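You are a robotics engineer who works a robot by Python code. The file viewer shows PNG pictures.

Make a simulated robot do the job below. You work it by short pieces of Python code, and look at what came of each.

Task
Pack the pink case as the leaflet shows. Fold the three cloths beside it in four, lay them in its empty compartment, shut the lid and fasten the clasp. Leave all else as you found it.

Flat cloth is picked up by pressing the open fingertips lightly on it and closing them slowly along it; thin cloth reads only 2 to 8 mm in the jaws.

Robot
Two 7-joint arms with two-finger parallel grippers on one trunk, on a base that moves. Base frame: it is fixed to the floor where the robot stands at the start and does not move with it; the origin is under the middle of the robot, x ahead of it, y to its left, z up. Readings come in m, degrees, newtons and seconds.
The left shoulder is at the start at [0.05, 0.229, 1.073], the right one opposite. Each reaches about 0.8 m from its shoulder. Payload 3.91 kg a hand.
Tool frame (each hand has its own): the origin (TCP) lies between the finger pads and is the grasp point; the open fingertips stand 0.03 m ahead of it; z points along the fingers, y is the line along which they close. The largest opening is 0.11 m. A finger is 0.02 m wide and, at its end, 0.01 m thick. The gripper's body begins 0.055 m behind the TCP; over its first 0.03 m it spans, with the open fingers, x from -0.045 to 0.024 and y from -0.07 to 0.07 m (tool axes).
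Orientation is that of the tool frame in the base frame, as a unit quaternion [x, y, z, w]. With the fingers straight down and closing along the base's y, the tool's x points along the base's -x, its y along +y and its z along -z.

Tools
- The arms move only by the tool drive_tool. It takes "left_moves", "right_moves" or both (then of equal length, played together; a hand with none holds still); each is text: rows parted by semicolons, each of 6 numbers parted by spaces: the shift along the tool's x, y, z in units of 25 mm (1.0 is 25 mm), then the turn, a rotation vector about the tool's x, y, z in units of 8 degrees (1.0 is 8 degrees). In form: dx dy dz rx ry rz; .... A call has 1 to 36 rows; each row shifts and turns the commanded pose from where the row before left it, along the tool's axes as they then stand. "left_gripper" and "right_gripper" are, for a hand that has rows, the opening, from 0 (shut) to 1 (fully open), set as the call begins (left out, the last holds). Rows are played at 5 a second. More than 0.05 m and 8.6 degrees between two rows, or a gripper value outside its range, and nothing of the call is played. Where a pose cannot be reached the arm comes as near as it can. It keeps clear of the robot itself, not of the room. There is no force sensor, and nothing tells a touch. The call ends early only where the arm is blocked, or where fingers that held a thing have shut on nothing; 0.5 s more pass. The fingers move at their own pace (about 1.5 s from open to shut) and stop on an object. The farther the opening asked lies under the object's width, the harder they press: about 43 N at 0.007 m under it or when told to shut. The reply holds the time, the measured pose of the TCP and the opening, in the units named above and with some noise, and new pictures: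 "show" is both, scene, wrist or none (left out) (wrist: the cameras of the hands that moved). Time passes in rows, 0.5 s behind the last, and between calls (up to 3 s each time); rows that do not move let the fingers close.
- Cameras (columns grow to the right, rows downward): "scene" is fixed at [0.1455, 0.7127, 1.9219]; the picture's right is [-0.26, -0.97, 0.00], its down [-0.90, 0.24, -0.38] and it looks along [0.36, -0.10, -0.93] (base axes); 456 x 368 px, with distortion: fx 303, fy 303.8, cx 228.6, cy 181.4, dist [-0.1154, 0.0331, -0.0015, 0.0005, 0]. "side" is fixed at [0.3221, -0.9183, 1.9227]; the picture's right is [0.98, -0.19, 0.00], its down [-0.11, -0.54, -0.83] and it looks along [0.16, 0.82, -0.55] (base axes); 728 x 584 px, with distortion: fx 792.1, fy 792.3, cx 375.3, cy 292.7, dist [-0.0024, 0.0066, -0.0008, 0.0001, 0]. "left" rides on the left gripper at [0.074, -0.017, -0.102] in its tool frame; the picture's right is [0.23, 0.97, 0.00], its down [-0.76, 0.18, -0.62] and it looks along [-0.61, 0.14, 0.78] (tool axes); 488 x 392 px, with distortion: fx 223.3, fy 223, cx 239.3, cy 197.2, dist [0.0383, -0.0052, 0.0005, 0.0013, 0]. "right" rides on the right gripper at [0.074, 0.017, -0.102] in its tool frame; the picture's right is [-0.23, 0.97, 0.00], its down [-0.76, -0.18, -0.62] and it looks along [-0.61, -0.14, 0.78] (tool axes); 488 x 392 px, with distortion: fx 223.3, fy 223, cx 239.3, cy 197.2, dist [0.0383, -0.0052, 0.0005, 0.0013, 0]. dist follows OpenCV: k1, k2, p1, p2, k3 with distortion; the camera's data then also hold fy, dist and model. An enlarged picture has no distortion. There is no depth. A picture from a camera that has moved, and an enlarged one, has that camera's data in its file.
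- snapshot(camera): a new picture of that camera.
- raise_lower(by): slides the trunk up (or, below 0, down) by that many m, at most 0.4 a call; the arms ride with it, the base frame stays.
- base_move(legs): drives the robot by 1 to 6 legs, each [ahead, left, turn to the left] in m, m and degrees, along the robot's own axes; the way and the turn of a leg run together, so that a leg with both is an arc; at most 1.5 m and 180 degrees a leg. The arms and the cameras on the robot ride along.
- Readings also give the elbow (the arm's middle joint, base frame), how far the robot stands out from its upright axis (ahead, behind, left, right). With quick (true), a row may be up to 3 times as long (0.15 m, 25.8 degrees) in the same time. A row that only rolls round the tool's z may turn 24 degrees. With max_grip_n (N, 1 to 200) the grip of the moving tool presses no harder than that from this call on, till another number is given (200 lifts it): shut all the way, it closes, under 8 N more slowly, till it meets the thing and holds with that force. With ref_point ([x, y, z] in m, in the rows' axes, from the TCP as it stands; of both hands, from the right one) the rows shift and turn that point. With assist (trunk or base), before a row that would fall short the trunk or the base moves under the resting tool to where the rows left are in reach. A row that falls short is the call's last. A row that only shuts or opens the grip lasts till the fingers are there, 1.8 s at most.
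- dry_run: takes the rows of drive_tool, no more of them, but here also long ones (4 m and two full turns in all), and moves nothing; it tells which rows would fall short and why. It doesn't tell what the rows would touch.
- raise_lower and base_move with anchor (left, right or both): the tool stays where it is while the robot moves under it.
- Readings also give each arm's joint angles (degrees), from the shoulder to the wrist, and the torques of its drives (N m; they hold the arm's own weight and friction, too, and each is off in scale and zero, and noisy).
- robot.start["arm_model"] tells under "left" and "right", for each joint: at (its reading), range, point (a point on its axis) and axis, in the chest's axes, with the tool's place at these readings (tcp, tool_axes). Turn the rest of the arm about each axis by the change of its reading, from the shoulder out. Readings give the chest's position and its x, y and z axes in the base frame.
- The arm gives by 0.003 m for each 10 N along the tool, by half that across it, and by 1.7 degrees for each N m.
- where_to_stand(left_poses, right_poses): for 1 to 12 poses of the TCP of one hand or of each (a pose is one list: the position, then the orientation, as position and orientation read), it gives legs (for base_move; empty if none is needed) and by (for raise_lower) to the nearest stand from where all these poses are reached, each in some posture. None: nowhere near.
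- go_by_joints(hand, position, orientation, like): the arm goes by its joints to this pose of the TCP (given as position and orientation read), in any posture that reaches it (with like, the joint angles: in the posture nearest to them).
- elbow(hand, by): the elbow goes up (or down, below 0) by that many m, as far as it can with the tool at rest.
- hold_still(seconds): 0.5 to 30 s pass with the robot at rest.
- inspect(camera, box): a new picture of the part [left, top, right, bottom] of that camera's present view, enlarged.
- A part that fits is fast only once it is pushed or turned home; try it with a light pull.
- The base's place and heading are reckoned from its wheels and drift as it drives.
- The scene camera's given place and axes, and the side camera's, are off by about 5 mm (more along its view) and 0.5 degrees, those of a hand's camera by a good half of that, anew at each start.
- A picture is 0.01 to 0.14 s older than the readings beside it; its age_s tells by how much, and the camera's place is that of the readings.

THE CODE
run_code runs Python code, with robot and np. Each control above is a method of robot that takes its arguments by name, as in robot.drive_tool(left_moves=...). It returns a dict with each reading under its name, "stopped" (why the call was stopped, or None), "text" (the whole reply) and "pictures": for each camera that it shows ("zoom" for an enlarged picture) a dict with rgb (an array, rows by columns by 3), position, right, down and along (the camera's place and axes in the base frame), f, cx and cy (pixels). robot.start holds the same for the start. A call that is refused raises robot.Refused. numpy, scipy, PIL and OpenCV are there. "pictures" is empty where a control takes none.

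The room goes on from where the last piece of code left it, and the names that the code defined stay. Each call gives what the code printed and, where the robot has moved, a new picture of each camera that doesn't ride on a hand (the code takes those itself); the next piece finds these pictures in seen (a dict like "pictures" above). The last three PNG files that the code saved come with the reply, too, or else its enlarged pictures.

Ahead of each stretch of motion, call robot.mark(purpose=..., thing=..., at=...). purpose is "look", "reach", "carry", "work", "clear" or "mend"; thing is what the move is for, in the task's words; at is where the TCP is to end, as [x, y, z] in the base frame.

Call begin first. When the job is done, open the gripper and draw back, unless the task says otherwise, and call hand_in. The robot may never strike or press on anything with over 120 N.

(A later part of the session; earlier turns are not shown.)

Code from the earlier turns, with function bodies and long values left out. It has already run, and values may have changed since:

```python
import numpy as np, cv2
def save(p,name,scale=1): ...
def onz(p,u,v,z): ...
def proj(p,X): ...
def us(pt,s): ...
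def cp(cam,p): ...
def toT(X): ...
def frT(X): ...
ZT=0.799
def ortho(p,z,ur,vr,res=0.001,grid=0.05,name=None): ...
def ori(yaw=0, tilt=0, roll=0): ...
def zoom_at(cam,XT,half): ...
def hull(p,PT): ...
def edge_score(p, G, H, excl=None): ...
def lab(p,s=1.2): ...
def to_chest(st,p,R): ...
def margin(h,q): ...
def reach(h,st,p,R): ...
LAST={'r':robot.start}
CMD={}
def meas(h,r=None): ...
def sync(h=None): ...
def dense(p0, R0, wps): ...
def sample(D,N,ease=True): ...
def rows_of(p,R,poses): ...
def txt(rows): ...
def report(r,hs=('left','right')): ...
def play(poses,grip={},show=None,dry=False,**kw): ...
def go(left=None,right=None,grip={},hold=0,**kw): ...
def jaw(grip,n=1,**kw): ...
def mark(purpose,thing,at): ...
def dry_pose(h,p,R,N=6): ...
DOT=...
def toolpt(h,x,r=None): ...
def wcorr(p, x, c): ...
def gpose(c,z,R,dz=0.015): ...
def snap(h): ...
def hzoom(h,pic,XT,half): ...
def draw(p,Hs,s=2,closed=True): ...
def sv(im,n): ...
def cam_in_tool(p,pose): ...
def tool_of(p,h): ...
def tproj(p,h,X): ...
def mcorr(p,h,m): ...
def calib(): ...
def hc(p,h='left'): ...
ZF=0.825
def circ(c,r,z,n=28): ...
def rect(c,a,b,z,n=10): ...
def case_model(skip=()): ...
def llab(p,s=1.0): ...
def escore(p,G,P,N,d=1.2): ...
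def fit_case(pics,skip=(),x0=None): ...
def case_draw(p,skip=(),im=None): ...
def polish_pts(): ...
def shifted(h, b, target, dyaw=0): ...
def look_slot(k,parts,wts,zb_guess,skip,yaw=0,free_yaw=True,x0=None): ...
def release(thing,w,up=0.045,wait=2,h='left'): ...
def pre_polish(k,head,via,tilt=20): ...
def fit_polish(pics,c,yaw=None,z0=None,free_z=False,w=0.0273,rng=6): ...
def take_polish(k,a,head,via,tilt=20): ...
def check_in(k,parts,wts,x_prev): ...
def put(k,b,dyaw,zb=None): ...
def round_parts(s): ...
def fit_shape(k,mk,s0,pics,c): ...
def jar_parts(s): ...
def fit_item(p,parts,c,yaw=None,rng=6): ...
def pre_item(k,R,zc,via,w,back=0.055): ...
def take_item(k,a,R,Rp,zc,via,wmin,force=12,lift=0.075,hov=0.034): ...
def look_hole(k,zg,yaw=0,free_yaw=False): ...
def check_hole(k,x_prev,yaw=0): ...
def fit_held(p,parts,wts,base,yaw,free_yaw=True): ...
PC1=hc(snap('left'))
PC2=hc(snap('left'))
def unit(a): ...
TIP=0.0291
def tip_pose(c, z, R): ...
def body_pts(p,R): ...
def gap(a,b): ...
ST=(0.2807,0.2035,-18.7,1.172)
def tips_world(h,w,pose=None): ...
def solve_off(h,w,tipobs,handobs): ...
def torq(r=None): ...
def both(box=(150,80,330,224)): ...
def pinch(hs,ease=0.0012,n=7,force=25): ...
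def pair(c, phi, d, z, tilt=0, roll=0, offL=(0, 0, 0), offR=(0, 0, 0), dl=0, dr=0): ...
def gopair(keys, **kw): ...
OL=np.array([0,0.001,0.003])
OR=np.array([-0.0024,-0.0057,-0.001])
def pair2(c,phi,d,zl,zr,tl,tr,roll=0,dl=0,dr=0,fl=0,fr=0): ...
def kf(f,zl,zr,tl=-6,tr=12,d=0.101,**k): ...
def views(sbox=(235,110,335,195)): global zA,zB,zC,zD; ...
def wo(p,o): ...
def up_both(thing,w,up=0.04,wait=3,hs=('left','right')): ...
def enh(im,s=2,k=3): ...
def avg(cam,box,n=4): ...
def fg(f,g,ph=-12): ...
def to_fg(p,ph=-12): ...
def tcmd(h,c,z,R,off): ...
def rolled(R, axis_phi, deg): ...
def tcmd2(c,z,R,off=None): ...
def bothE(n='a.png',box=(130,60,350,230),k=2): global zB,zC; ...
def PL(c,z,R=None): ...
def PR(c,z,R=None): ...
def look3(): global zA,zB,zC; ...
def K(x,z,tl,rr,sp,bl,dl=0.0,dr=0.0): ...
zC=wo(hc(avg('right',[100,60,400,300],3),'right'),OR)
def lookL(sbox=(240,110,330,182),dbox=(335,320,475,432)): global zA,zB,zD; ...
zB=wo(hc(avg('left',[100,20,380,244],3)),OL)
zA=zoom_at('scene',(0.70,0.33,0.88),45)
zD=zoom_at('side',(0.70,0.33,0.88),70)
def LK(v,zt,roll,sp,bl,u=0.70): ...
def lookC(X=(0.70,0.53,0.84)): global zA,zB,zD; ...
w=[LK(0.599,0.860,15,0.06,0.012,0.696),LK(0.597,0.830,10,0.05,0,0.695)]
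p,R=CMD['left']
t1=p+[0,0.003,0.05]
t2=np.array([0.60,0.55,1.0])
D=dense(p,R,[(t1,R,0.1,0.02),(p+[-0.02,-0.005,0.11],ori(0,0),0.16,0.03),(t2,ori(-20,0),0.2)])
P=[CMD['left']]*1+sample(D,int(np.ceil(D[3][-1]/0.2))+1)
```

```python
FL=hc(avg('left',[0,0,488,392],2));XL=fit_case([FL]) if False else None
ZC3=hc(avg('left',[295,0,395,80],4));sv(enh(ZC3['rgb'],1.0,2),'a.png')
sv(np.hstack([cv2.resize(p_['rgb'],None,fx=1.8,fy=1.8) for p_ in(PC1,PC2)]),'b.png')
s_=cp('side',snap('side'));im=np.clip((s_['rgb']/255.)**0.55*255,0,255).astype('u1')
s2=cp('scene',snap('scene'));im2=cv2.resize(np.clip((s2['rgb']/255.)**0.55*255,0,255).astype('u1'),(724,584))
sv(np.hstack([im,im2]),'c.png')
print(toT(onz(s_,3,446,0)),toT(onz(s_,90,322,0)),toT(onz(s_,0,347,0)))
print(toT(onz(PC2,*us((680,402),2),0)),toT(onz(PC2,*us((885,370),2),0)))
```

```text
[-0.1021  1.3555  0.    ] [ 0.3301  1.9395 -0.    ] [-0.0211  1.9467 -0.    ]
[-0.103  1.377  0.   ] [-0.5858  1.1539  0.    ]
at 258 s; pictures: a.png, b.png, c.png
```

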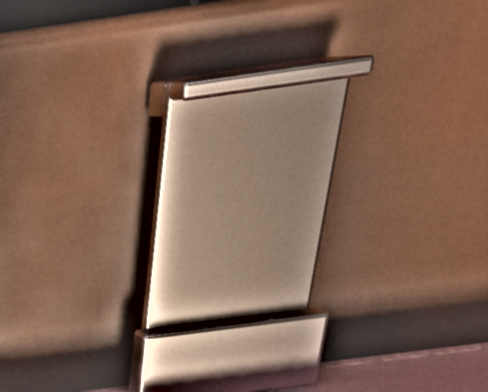

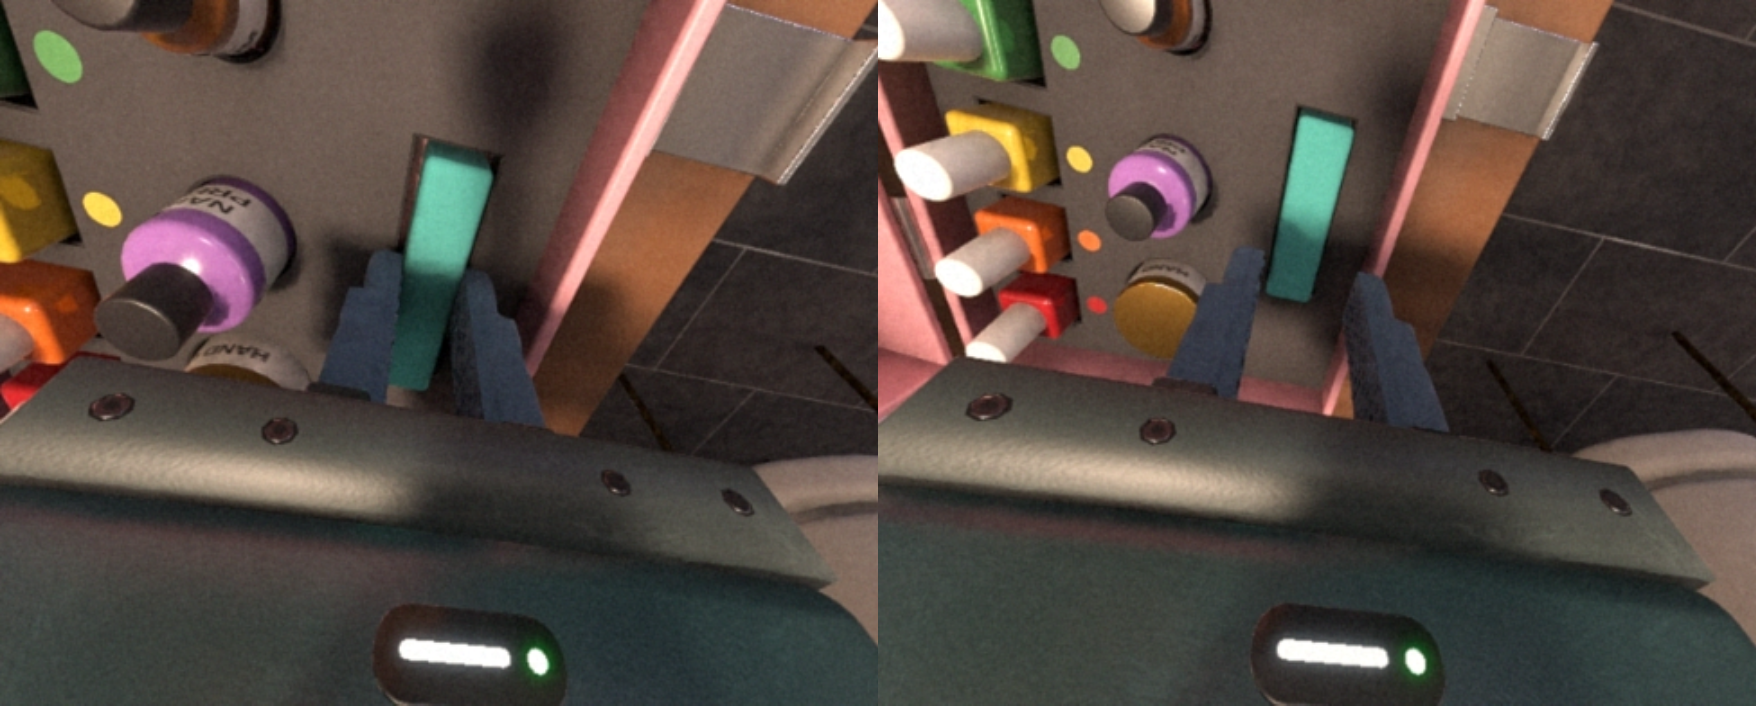

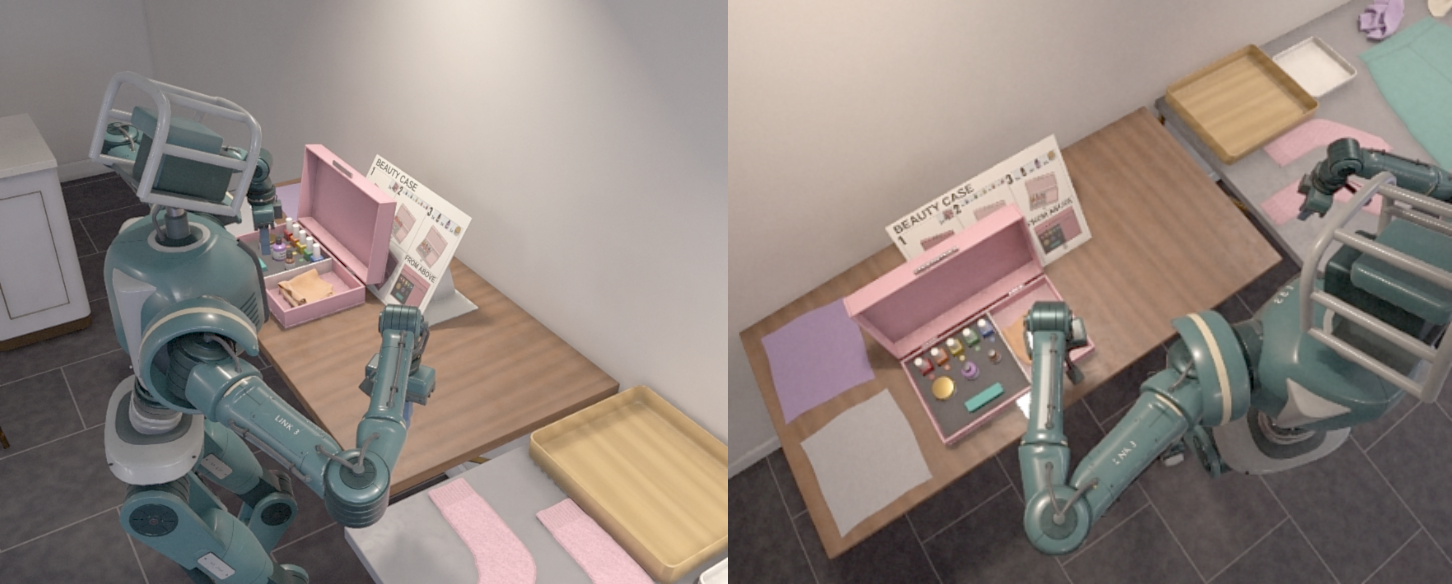

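```python
print(robot.start['pictures'].keys())
g=lambda im:np.clip((im/255.)**0.5*255,0,255).astype('u1')
ims=[cv2.resize(g(robot.start['pictures'][k]['rgb']),(732,588)) for k in robot.start['pictures']]
sv(np.vstack([np.hstack(ims[:2]),np.hstack(ims[2:4])]) if len(ims)>=4 else np.hstack(ims),'a.png')
z1=cp('side',avg('side',[280,400,520,584],3));sv(cv2.resize(g(z1['rgb']),None,fx=1.3,fy=1.3),'b.png')
z2=cp('scene',avg('scene',[0,190,220,368],3));sv(cv2.resize(g(z2['rgb']),None,fx=2,fy=2),'c.png')
print(robot.start['text'])
```

```text
dict_keys(['scene', 'right', 'left', 'side'])
t: 0.0
left_position: [0.3414, 0.4901, 0.9673]
left_orientation: [-0.001, 1.0, 0.003, -0.002]
left_grip_width: 0.1099
left_joint angles: [17.0, 106.7, -14.6, 105.8, 106.0, -88.8, 11.0]
left_joint torques: [4.34, 11.45, 6.19, -1.16, 0.01, -0.07, -0.07]
left_elbow: [0.0439, 0.5271, 1.159]
right_position: [0.3492, 0.0173, 1.0637]
right_orientation: [-0.003, 1.0, -0.002, -0.002]
right_grip_width: 0.1099
right_joint angles: [109.9, 11.9, -77.7, 98.5, -67.6, 102.7, -89.0]
right_joint torques: [11.5, 1.85, 6.18, -0.89, 0.06, -0.03, -0.04]
right_elbow: [0.3381, -0.2742, 1.1811]
trunk travel left (down, up): [-0.293, 0.21]
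robot x, y, heading: [0.0015, 0.0005, -0.1]
stands out: [0.41, 0.3, 0.59, 0.33]
chest position: [-0.0, -0.0, 1.0725]
chest axes: [[1.0, 0.0, 0.0], [0.0, 1.0, 0.0], [0.0, 0.0, 1.0]]
at 258 s; pictures: a.png, b.png, c.png
```

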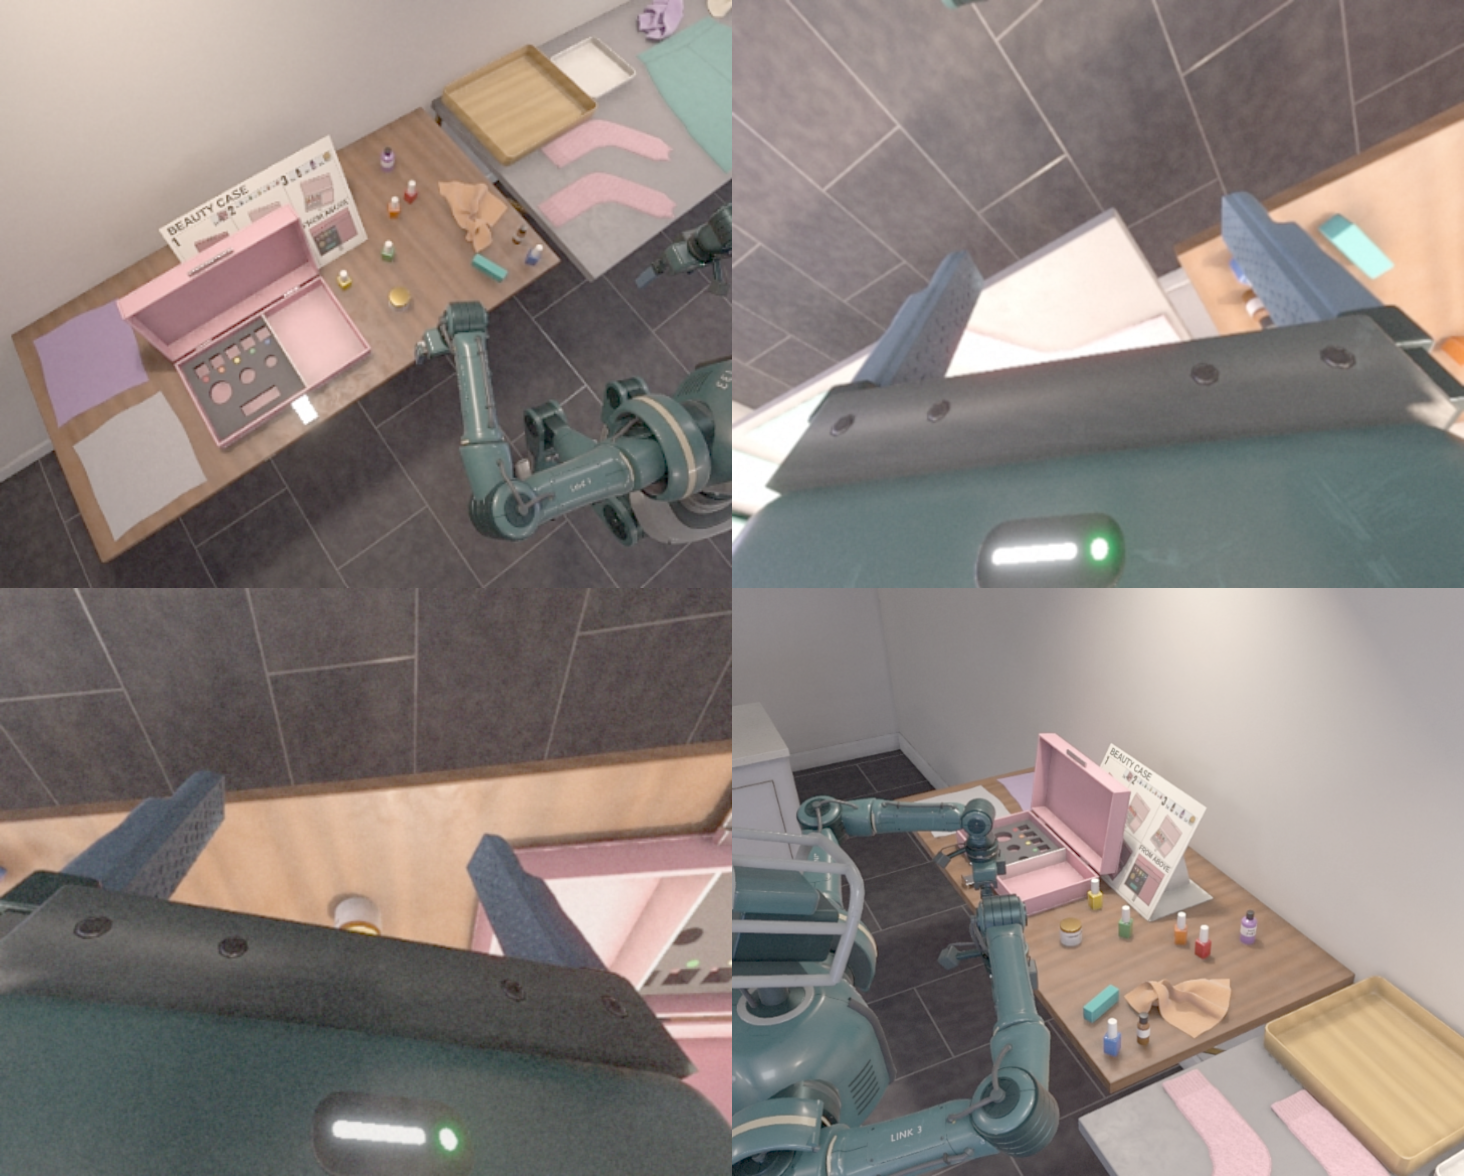

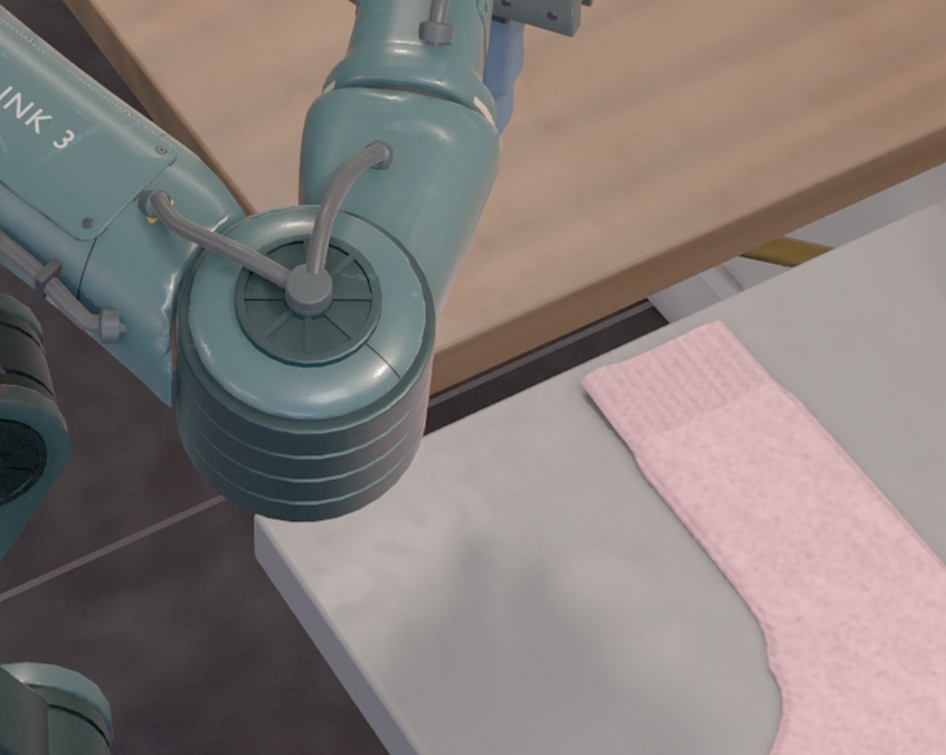

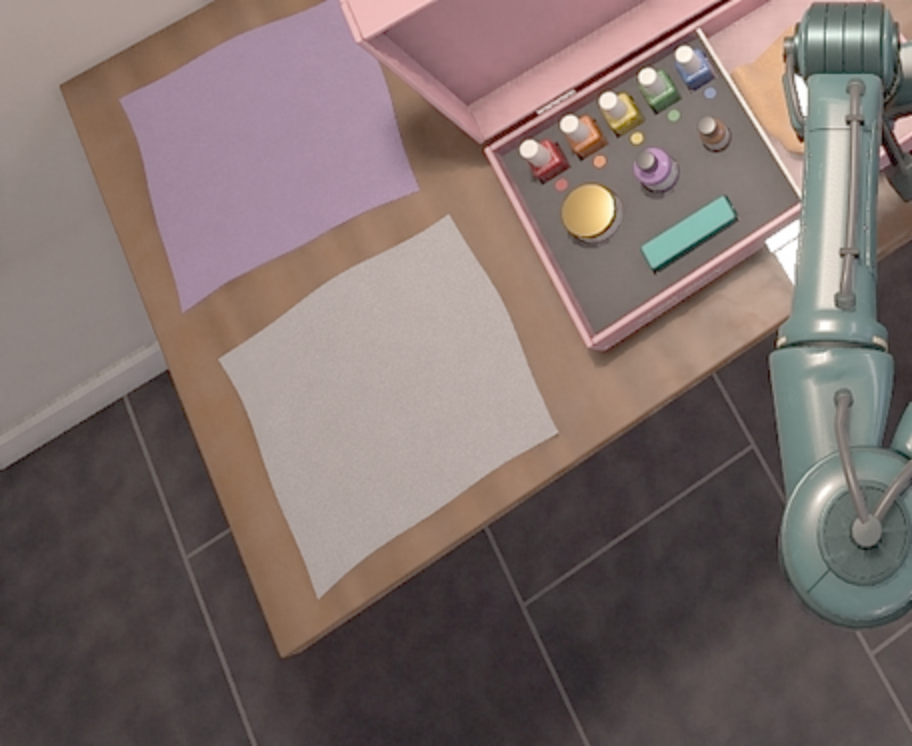

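```python
sv(ortho(z2,ZT+0.002,(0.50,1.15),(0.84,1.24),0.0006,0.05),'a.png')
def hands(u,vl,vr,zt,roll=0,phi=0):
    out=[]
    for s,v in((1,vl),(-1,vr)):
        R=rolled(ori(phi-s*90,0),phi,roll);out.append((np.array([u,v,zt])-TIP*R[:,2],R))
    return out
def tp(u,v,zt,R): return (np.array([u,v,zt])-TIP*R[:,2],R)
tests={'left':[hands(0.672,1.145,0.955,0.802)[0],hands(0.76,1.145,0.955,0.925,10)[0],hands(0.60,1.145,0.955,0.815,35)[0],tp(0.87,1.06,0.802,ori(0,20)),tp(0.65,1.05,0.802,ori(0,20))],
'right':[hands(0.672,1.145,0.955,0.802)[1],hands(0.76,1.145,0.955,0.925,10)[1],hands(0.60,1.145,0.955,0.815,35)[1],tp(0.64,1.05,0.802,ori(0,0)),tp(0.64,0.8,1.02,ori(0,0)),tp(0.70,0.385,0.895,rolled(ori(0,0),-90,12)),tp(0.70,0.5,0.866,rolled(ori(0,0),-90,30)),tp(0.70,0.6,0.84,rolled(ori(0,0),-90,10)),tp(0.52,0.55,0.9,ori(-90,0)),tp(0.6,0.55,0.866,rolled(ori(-90,0),180,25)),tp(0.74,0.55,0.85,rolled(ori(-90,0),180,10)),tp(0.74,0.55,0.85,rolled(ori(90,0),180,10))]}
for st in((0.22,0.97,0,1.172),(0.24,0.95,0,1.172)):
    print(st)
    for h in tests:
        for p,R in tests[h]:
            m,q,P=reach(h,st,p,R);print(' ',h,p.round(2),round(m,1),q.round(0))
```

```text
(0.22, 0.97, 0, 1.172)
  left [0.67 1.14 0.83] 36.7 [ 70.  41. -91.  97.  73. -78. -31.]
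  left [0.75 1.14 0.95] 30.7 [ 83.  38. -85.  91.  76. -84. -37.]
  left [0.58 1.14 0.84] 10.1 [  68.   52. -111.  134.   17.  -77.    9.]
  left [0.86 1.06 0.83] 33.9 [ 70.  11. -84.  51.  59. -65.  45.]
  left [0.64 1.05 0.83] 32.7 [ 64.  31. -92. 111.  43. -81.  85.]
  right [0.67 0.96 0.83] 24.6 [ 61.  14. -79.  84.  62. -90. -23.]
  right [0.75 0.96 0.95] 20.6 [ 75.  11. -74.  77.  64. -94. -28.]
  right [0.58 0.96 0.84] 17.4 [ 54.  19. -94. 119.  17. -98.   7.]
  right [0.64 1.05 0.83] 18.2 [ 55.  -2. -73.  76.  51. -97.  70.]
  right [0.64 0.8  1.05] 2.0 [  76.   40.  -60.  111.   87. -113.   67.]
  right [0.7  0.39 0.92] 24.8 [ 60.  65. -56.  66.  64. -90.  -3.]
  right [0.7  0.51 0.89] 15.8 [ 59.  58. -67.  89.  48. -99.  27.]
  right [0.7  0.61 0.87] 20.9 [ 55.  55. -61.  91.  62. -94.  31.]
  right [0.52 0.55 0.93] 19.4 [  9. 107. -31. 125.  92. -63. 118.]
  right [0.61 0.55 0.89] 4.3 [-62. 131.  22.  85. 125. -73. 101.]
  right [0.75 0.55 0.88] 12.9 [  59.   44.  -50.   58.   64. -102.   96.]
  right [0.75 0.55 0.88] 18.5 [ 66.  47. -66.  58.  75. -96. -82.]
(0.24, 0.95, 0, 1.172)
  left [0.67 1.14 0.83] 37.2 [ 69.  46. -91. 103.  72. -78. -31.]
  left [0.75 1.14 0.95] 30.6 [ 82.  43. -85.  97.  76. -84. -36.]
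  left [0.58 1.14 0.84] 6.4 [  66.   57. -112.  138.   13.  -76.    9.]
  left [0.86 1.06 0.83] 40.5 [ 69.  18. -84.  62.  57. -66.  49.]
  left [0.64 1.05 0.83] 27.1 [ 63.  36. -93. 117.  41. -82.  86.]
  right [0.67 0.96 0.83] 23.8 [ 61.  12. -80.  86.  61. -91. -19.]
  right [0.75 0.96 0.95] 19.6 [ 75.  10. -75.  80.  64. -95. -24.]
  right [0.58 0.96 0.84] 14.1 [  54.   15.  -97.  118.   17. -101.   10.]
  right [0.64 1.05 0.83] 17.5 [ 54.  -5. -74.  77.  50. -98.  74.]
  right [0.64 0.8  1.05] 2.0 [  77.   38.  -61.  114.   88. -113.   73.]
  right [0.7  0.39 0.92] 24.6 [ 57.  70. -56.  76.  67. -90.   3.]
  right [0.7  0.51 0.89] 13.4 [  57.   60.  -67.   95.   48. -102.   31.]
  right [0.7  0.61 0.87] 19.8 [ 53.  56. -62.  97.  62. -95.  36.]
  right [0.52 0.55 0.93] 13.4 [ 10. 110. -34. 131.  91. -60. 123.]
  right [0.61 0.55 0.89] 7.0 [-59. 129.  21.  93. 123. -72. 106.]
  right [0.75 0.55 0.88] 11.8 [  55.   47.  -49.   68.   66. -103.  102.]
  right [0.75 0.55 0.88] 18.2 [ 64.  50. -66.  68.  76. -97. -75.]
at 258 s; pictures: a.png
```

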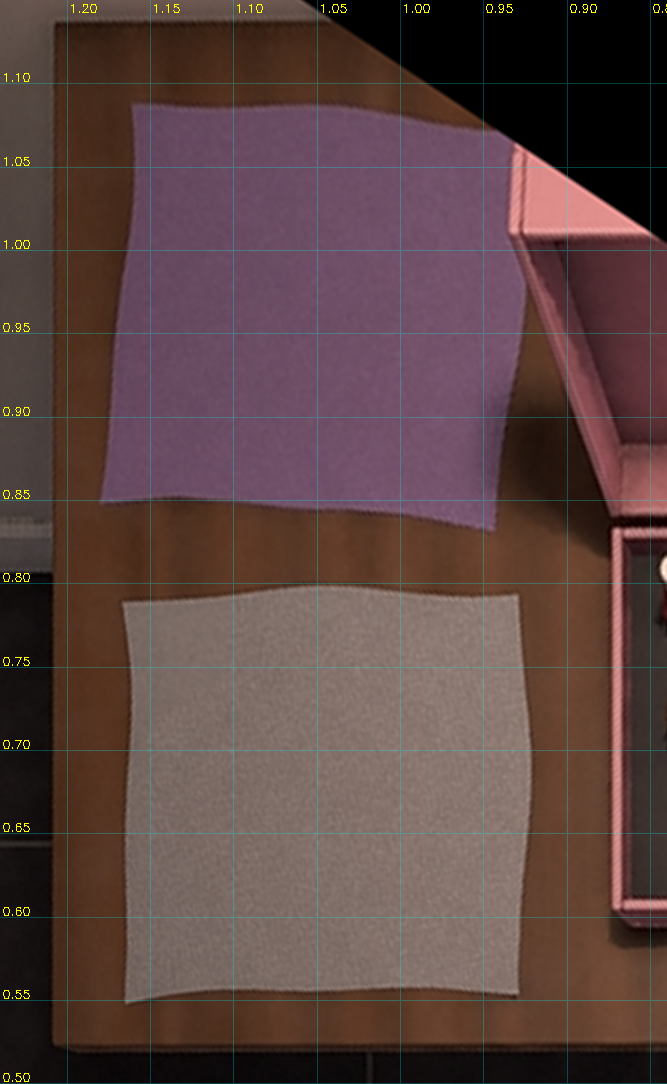

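```python
SB=(0.22,0.97,0.0)
d=np.array(SB[:2])-ST[:2];th=SB[2]-ST[2]
def rot2(a): a=np.radians(a);return np.array([[np.cos(a),-np.sin(a)],[np.sin(a),np.cos(a)]])
al=rot2(-(ST[2]+th/2))@d/np.sinc(np.radians(th/2)/np.pi);print(al,th)
mark('reach','grey cloth',(0.672,1.145,0.83))
r=robot.base_move(legs=[[float(al[0]),float(al[1]),float(th)]]);LAST['r']=r;sync();print(r['text'])
print(meas('left')[0],meas('right')[0])
```

```text
[-0.1852  0.7498] 18.7
t: 264.9
left_position: [-0.0724, 1.4587, 1.0012]
left_orientation: [-0.159, 0.987, -0.002, 0.001]
left_grip_width: 0.0182
left_joint angles: [68.5, 126.0, -72.7, 139.7, 98.0, -80.1, 14.0]
left_joint torques: [-0.93, 2.74, 4.69, -0.25, -0.02, -0.1, -0.04]
left_elbow: [-0.367, 1.4179, 1.2391]
right_position: [0.3009, 0.9245, 0.9908]
right_orientation: [-0.601, 0.799, 0.001, 0.0]
right_grip_width: 0.0136
right_joint angles: [71.1, 52.2, -66.6, 125.1, 85.3, -103.3, 15.4]
right_joint torques: [9.48, 2.36, 6.0, 1.45, 0.09, -0.04, -0.1]
right_elbow: [0.2781, 0.633, 1.114]
trunk travel left (down, up): [-0.392, 0.111]
robot x, y, heading: [-0.109, 0.9877, 19.3]
stands out: [0.42, 0.3, 0.55, 0.53]
chest position: [-0.1075, 0.9878, 1.1723]
chest axes: [[0.9439, 0.3302, 0.0], [-0.3302, 0.9439, 0.0004], [0.0001, -0.0004, 1.0]]
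[0.404  1.4035 1.0012] [0.5841 0.7772 0.9908]
at 265 s; pictures: scene, side
```

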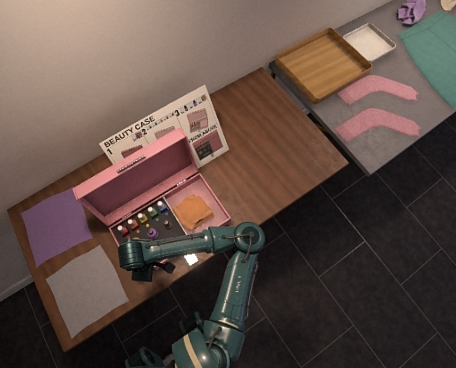

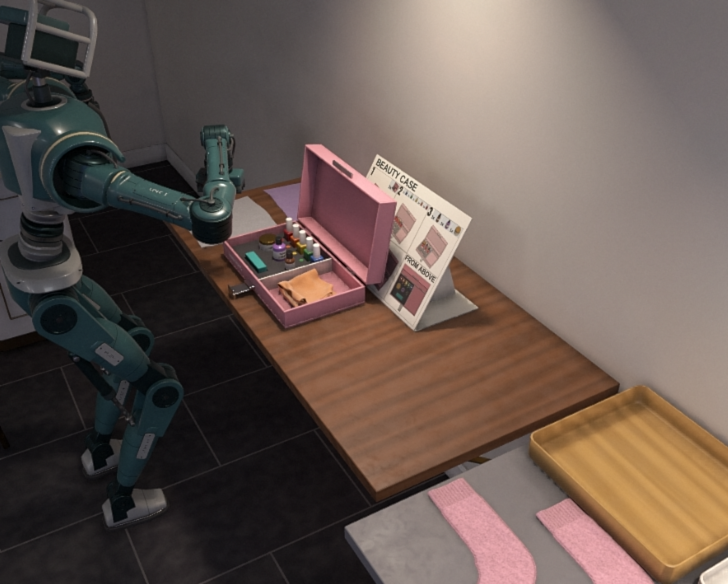

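```python
c=toT([-0.1075,0.9878,1.1723]);ST=(c[0],c[1],19.28-18.9,1.1723);print(ST)
ZC4=cp('side',avg('side',[215,268,275,316],5));sv(enh(np.clip((ZC4['rgb']/255.)**0.6*255,0,255).astype('u1'),1.0,2),'a.png')
zA=zoom_at('scene',(0.70,0.55,0.83),35);save(zA,'b.png',2)
FR=hc(avg('right',[0,0,488,392],3),'right');save(FR,'c.png',2)
```

```text
(np.float64(0.2182614496221708), np.float64(0.9693642399061502), 0.38000000000000256, 1.1723)
at 265 s; pictures: a.png, b.png, c.png
```

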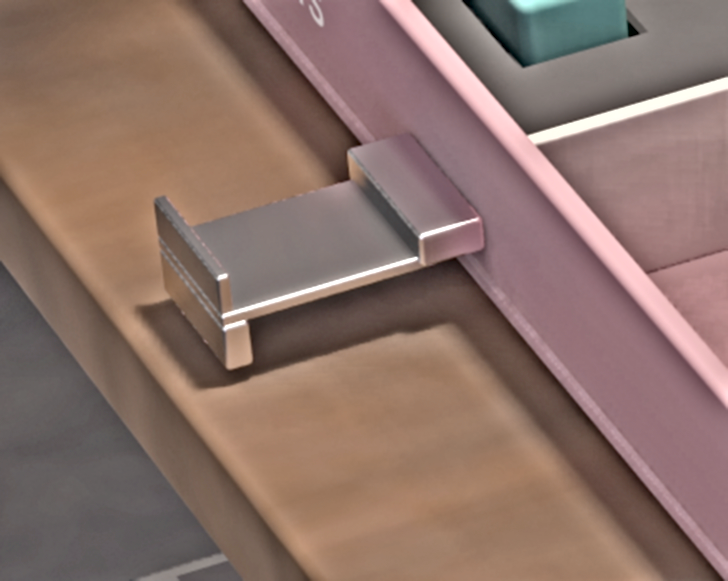

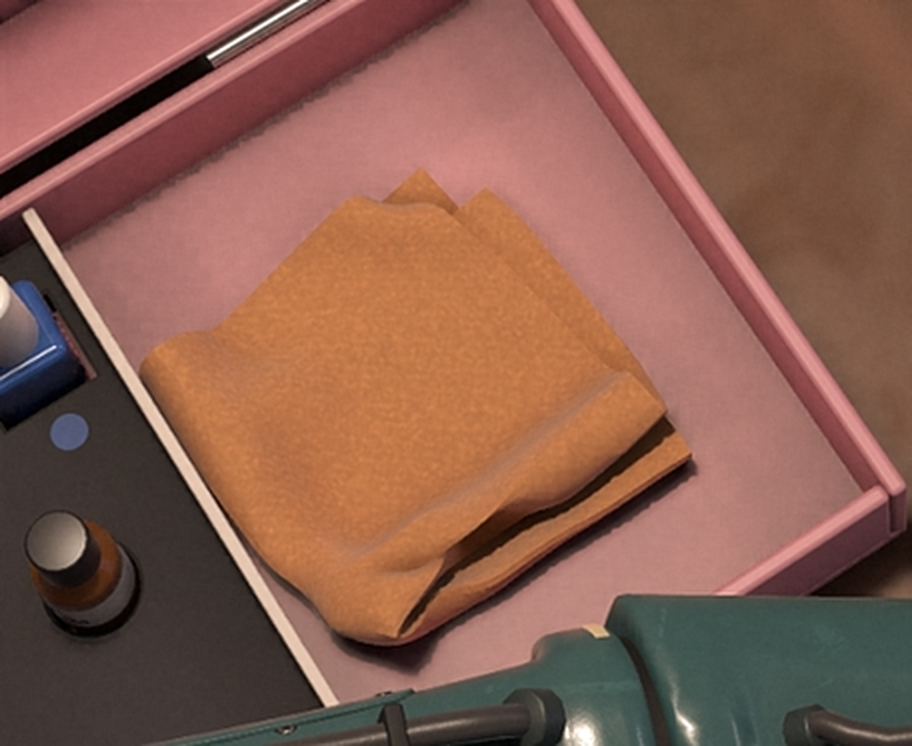

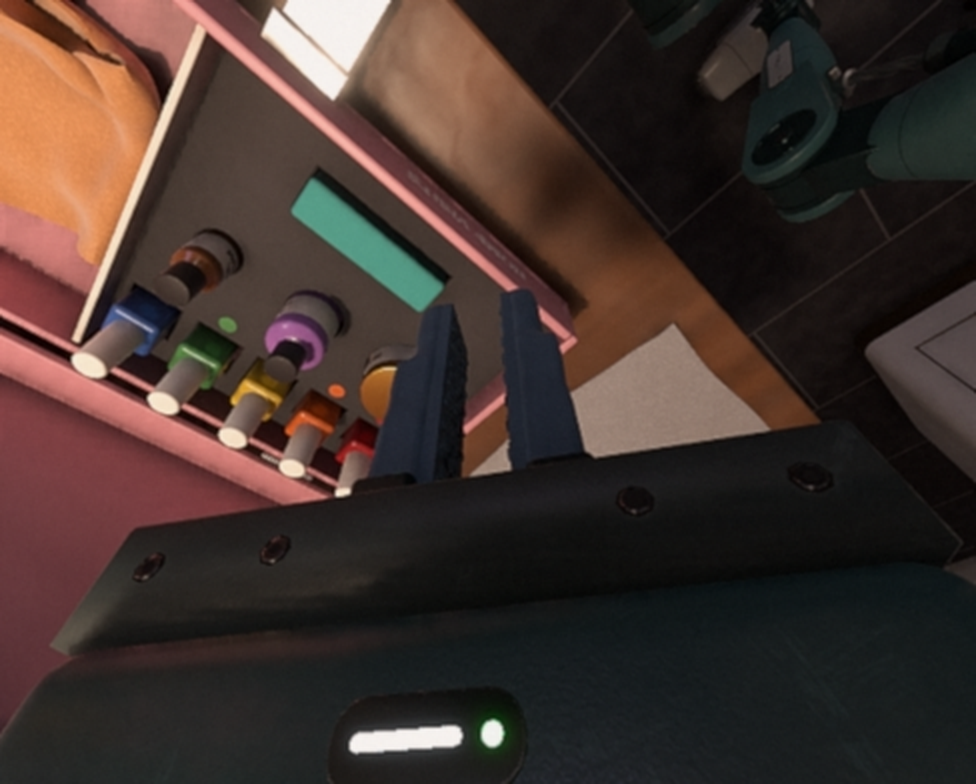

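```python
print(DOT,ZF)
for k,pt in(('green',(228,324)),('orange',(337,391))):
    X=toT(onz(FR,*us(pt,2),ZF));print(k,X,np.array(DOT[k])[:2]-X[:2])
X=toT(onz(FR,*us((674,324),2),ZT+0.002));print(X,np.array([0.553,0.929])-X[:2])
X=toT(onz(FR,*us((577,339),2),0.848));print(X,np.array([0.594,0.863])-X[:2])
s_=zoom_at('side',meas('right')[0],40);sc=zoom_at('scene',meas('right')[0],30)
for p_,n in((s_,'a.png'),(sc,'b.png')):
    im=cv2.resize(np.clip((p_['rgb']/255.)**0.6*255,0,255).astype('u1'),None,fx=1.5,fy=1.5)
    for x in tips_world('right',0.0136): cv2.circle(im,tuple(int(a) for a in (proj(p_,frT(x+OR))[0]+.5)*1.5),2,(0,255,0),-1)
    sv(im,n)
```

```text
{'red': array([0.7488, 0.8197, 0.825 ]), 'orange': array([0.7488, 0.7783, 0.825 ]), 'yellow': array([0.7488, 0.737 , 0.825 ]), 'green': array([0.7488, 0.6957, 0.825 ]), 'blue': array([0.7488, 0.6544, 0.825 ])} 0.825
green [0.7548 0.7044 0.825 ] [-0.006  -0.0087]
orange [0.7555 0.788  0.825 ] [-0.0067 -0.0097]
[0.5579 0.9426 0.801 ] [-0.0049 -0.0136]
[0.5997 0.8726 0.848 ] [-0.0057 -0.0096]
at 265 s; pictures: a.png, b.png
```

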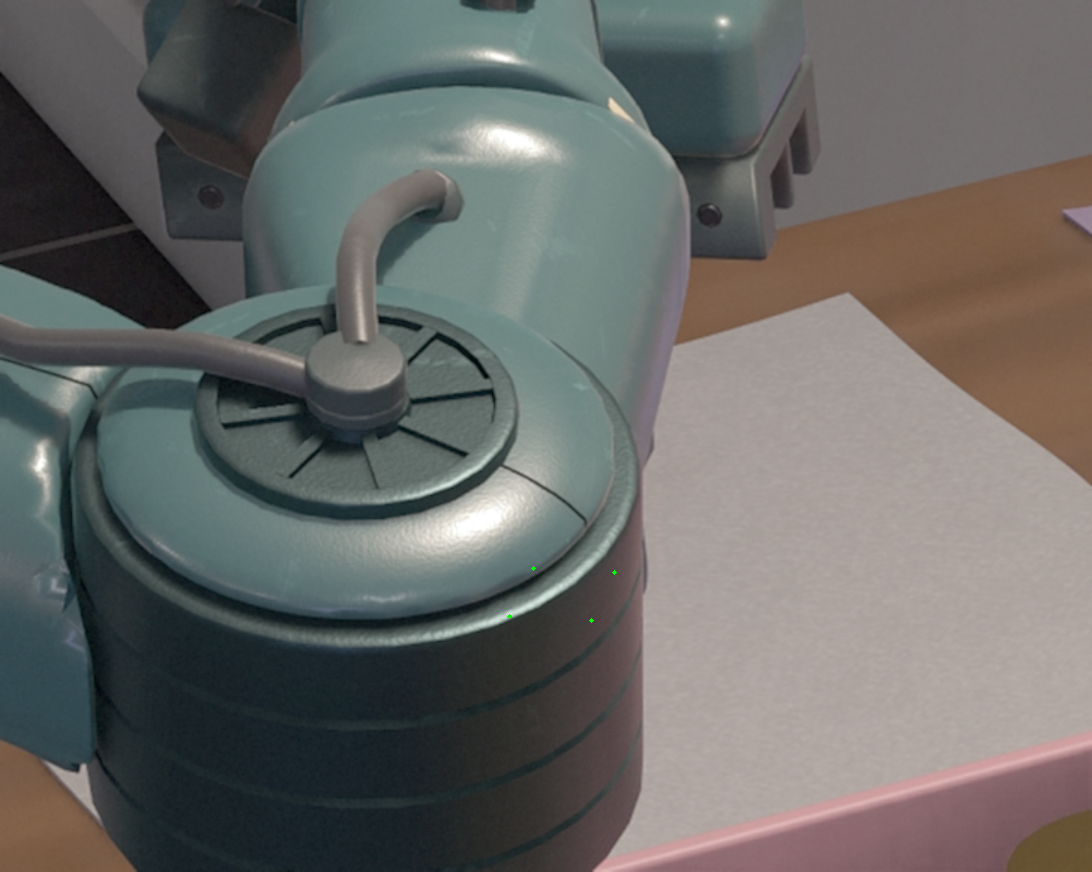

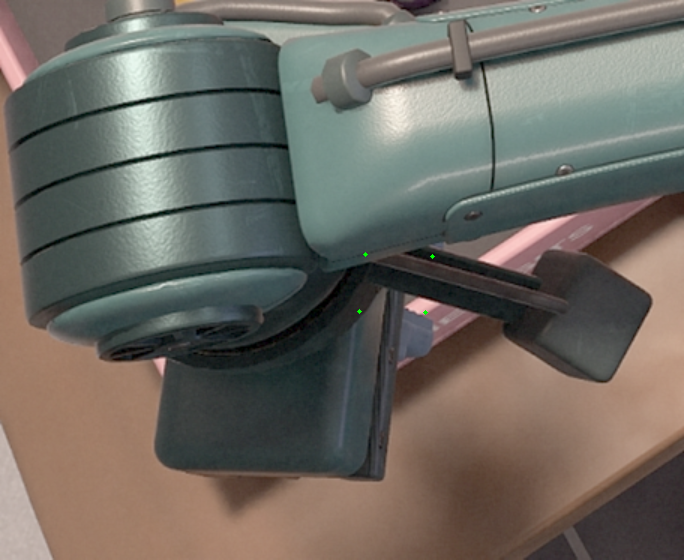

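```python
OR=np.array([-0.006,-0.0095,-0.001]);OL=np.array([-0.006,-0.003,0.003])
EL=np.array([-0.0006,-0.0005,0.002]);ER=np.zeros(3)
def HL(c,zt,roll=0,phi=0): R=rolled(ori(phi-90,0),phi,roll);return (np.array([c[0],c[1],zt])-TIP*R[:,2]-OL-EL,R)
def HR(c,zt,roll=0,phi=0): R=rolled(ori(phi+90,0),phi,roll);return (np.array([c[0],c[1],zt])-TIP*R[:,2]-OR-ER,R)
gL=np.array([0.672,1.146]);gR=np.array([0.675,0.941])
a=HL(gL,ZT+0.028);b=HR(gR,ZT+0.028)
L=[(a[0]+[-0.04,0.04,0.07],ori(-72,0),0.2,0.05),(a[0],a[1],0.1)]
Rw=[(b[0]+[-0.012,-0.012,0.085],ori(82,0),0.14,0.045),(b[0],b[1],0.08)]
print(gap(a,b));r=go(left=L,right=Rw,dry=True)
mark('reach','grey cloth',HL(gL,ZT+0.003)[0])
r=go(left=L,right=Rw,grip={'left':0.044,'right':0.044},max_grip_n=25)
def look2(ur=(0.52,0.82),vl=(1.06,1.22),vr=(0.86,1.02),z=ZT+0.002,n='a.png'):
    global zB,zC
    zB=wo(hc(avg('left',[0,0,488,392],3)),OL);zC=wo(hc(avg('right',[0,0,488,392],3),'right'),OR)
    sv(np.hstack([ortho(zB,z,ur,vl,0.0003,0.02),ortho(zC,z,ur,vr,0.0003,0.02)]),n)
look2()
```

```text
0.10919139160208544
16 every row is in reach
left p [0.679  1.1501 0.8509] err mm [ 0.4  0.6 -0.2] deg [0.  0.2 0.3] w 0.0442 q [ 64.  40. -78.  96.  70. -87. -35.] elb [0.49 1.38 1.07]
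right p [0.6808 0.9509 0.8566] err mm [-0.2  0.4 -0.5] deg [-0.1  0.2 -0.2] w 0.0437 q [ 69.  16. -84.  84.  70. -88. -21.] elb [0.56 0.68 1.06]
t 268.4 stopped None chest z 1.1727
at 268 s; pictures: scene, side, a.png
```

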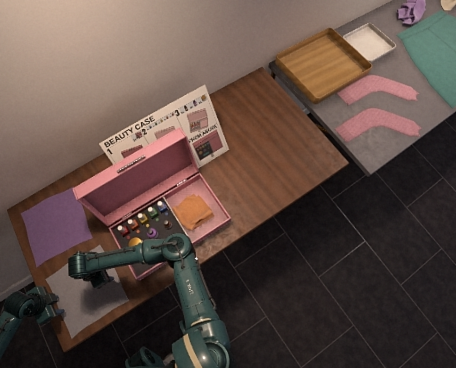

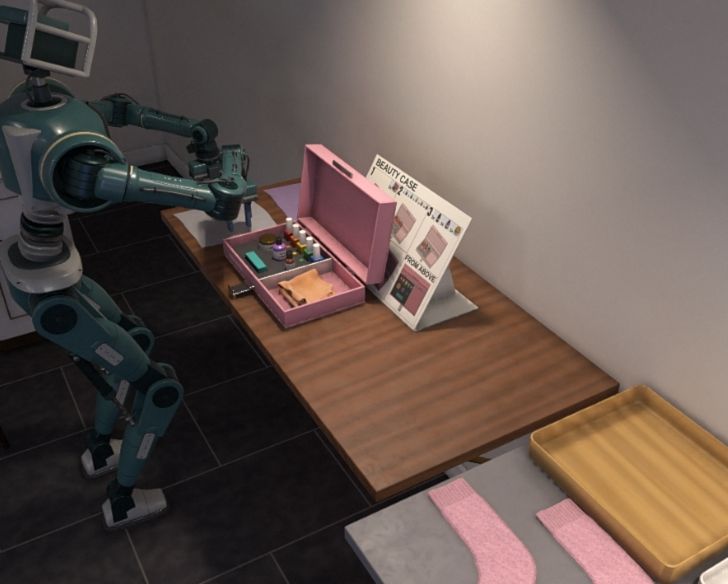

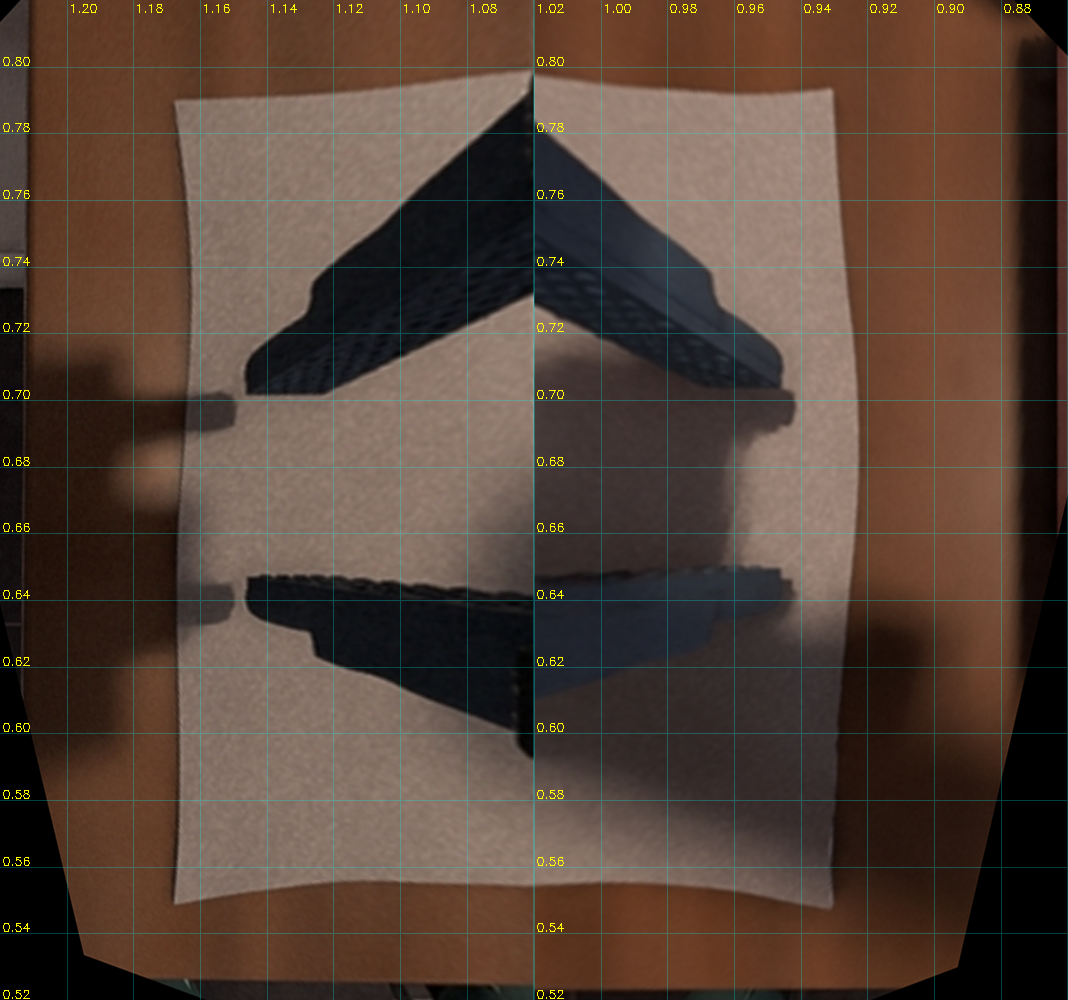

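```python
gL=np.array([0.6715,1.146]);gR=np.array([0.672,0.9405])
a=HL(gL,ZT);b=HR(gR,ZT);a[0][2]=0.8255;b[0][2]=0.8322
r=gopair([((a[0]+[0,0,0.007],a[1]),(b[0]+[0,0,0.007],b[1]),0.07,0),(a,b,0.03,0)])
```

```text
left p [0.6789 1.1501 0.8271] err mm [0.8 0.6 1.6] deg [-0.1 -0.1 -0.2] w 0.0442 q [ 62.  39. -79.  94.  68. -84. -36.] elb [0.49 1.38 1.06]
right p [0.6778 0.9502 0.8329] err mm [-0.2  0.2  0.7] deg [-0.1  0.2 -0.2] w 0.0437 q [ 67.  15. -85.  83.  68. -86. -22.] elb [0.55 0.68 1.05]
t 269.4 stopped None chest z 1.1728
at 269 s; pictures: scene, side
```

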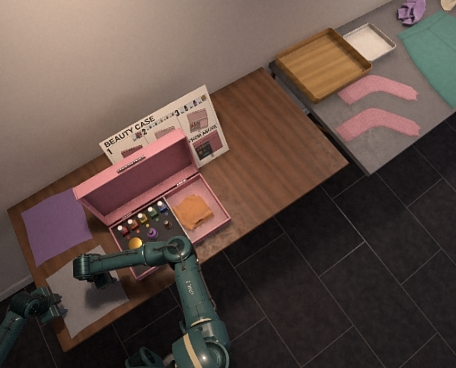

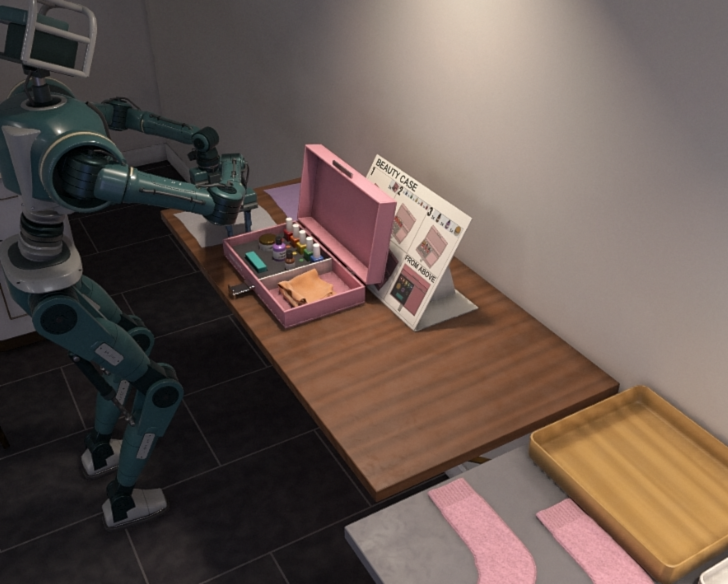

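```python
def pinch(hs,dz=0.0006):
    P={h:[(CMD[h][0]-[0,0,dz],CMD[h][1])]*2 for h in hs}
    r=play(P,{h:0 for h in hs},max_grip_n=7.5)
    if max(r[h+'_grip_width'] for h in hs)>0.016: r=jaw({h:0 for h in hs},max_grip_n=7.5)
    return jaw({h:0 for h in hs},max_grip_n=25)
mark('work','grey cloth',CMD['left'][0])
r=pinch(('left','right'))
look2();sv(np.hstack([cv2.resize(z['rgb'],None,fx=1.7,fy=1.7,interpolation=cv2.INTER_CUBIC)[:460] for z in(zB,zC)]),'b.png')
```

```text
left p [0.6785 1.1493 0.8269] err mm [ 0.4 -0.2  2. ] deg [ 0.2 -0.  -0.1] w 0.0028 q [ 62.  39. -80.  94.  68. -84. -36.] elb [0.49 1.38 1.06]
right p [0.6774 0.9502 0.8328] err mm [-0.6  0.2  1.2] deg [ 0.1 -0.1 -0.1] w 0.0028 q [ 66.  16. -85.  83.  68. -86. -22.] elb [0.55 0.68 1.05]
t 273.3 stopped None chest z 1.1727
left p [0.6784 1.1492 0.8269] err mm [ 0.3 -0.3  2. ] deg [ 0.2 -0.1 -0.1] w 0.0025 q [ 62.  39. -80.  94.  67. -84. -36.] elb [0.49 1.38 1.06]
right p [0.6774 0.9505 0.8327] err mm [-0.6  0.5  1.1] deg [-0.3 -0.  -0.1] w 0.0025 q [ 67.  15. -85.  83.  68. -86. -22.] elb [0.55 0.68 1.05]
t 274.1 stopped None chest z 1.1727
at 274 s; pictures: scene, side, a.png, b.png
```

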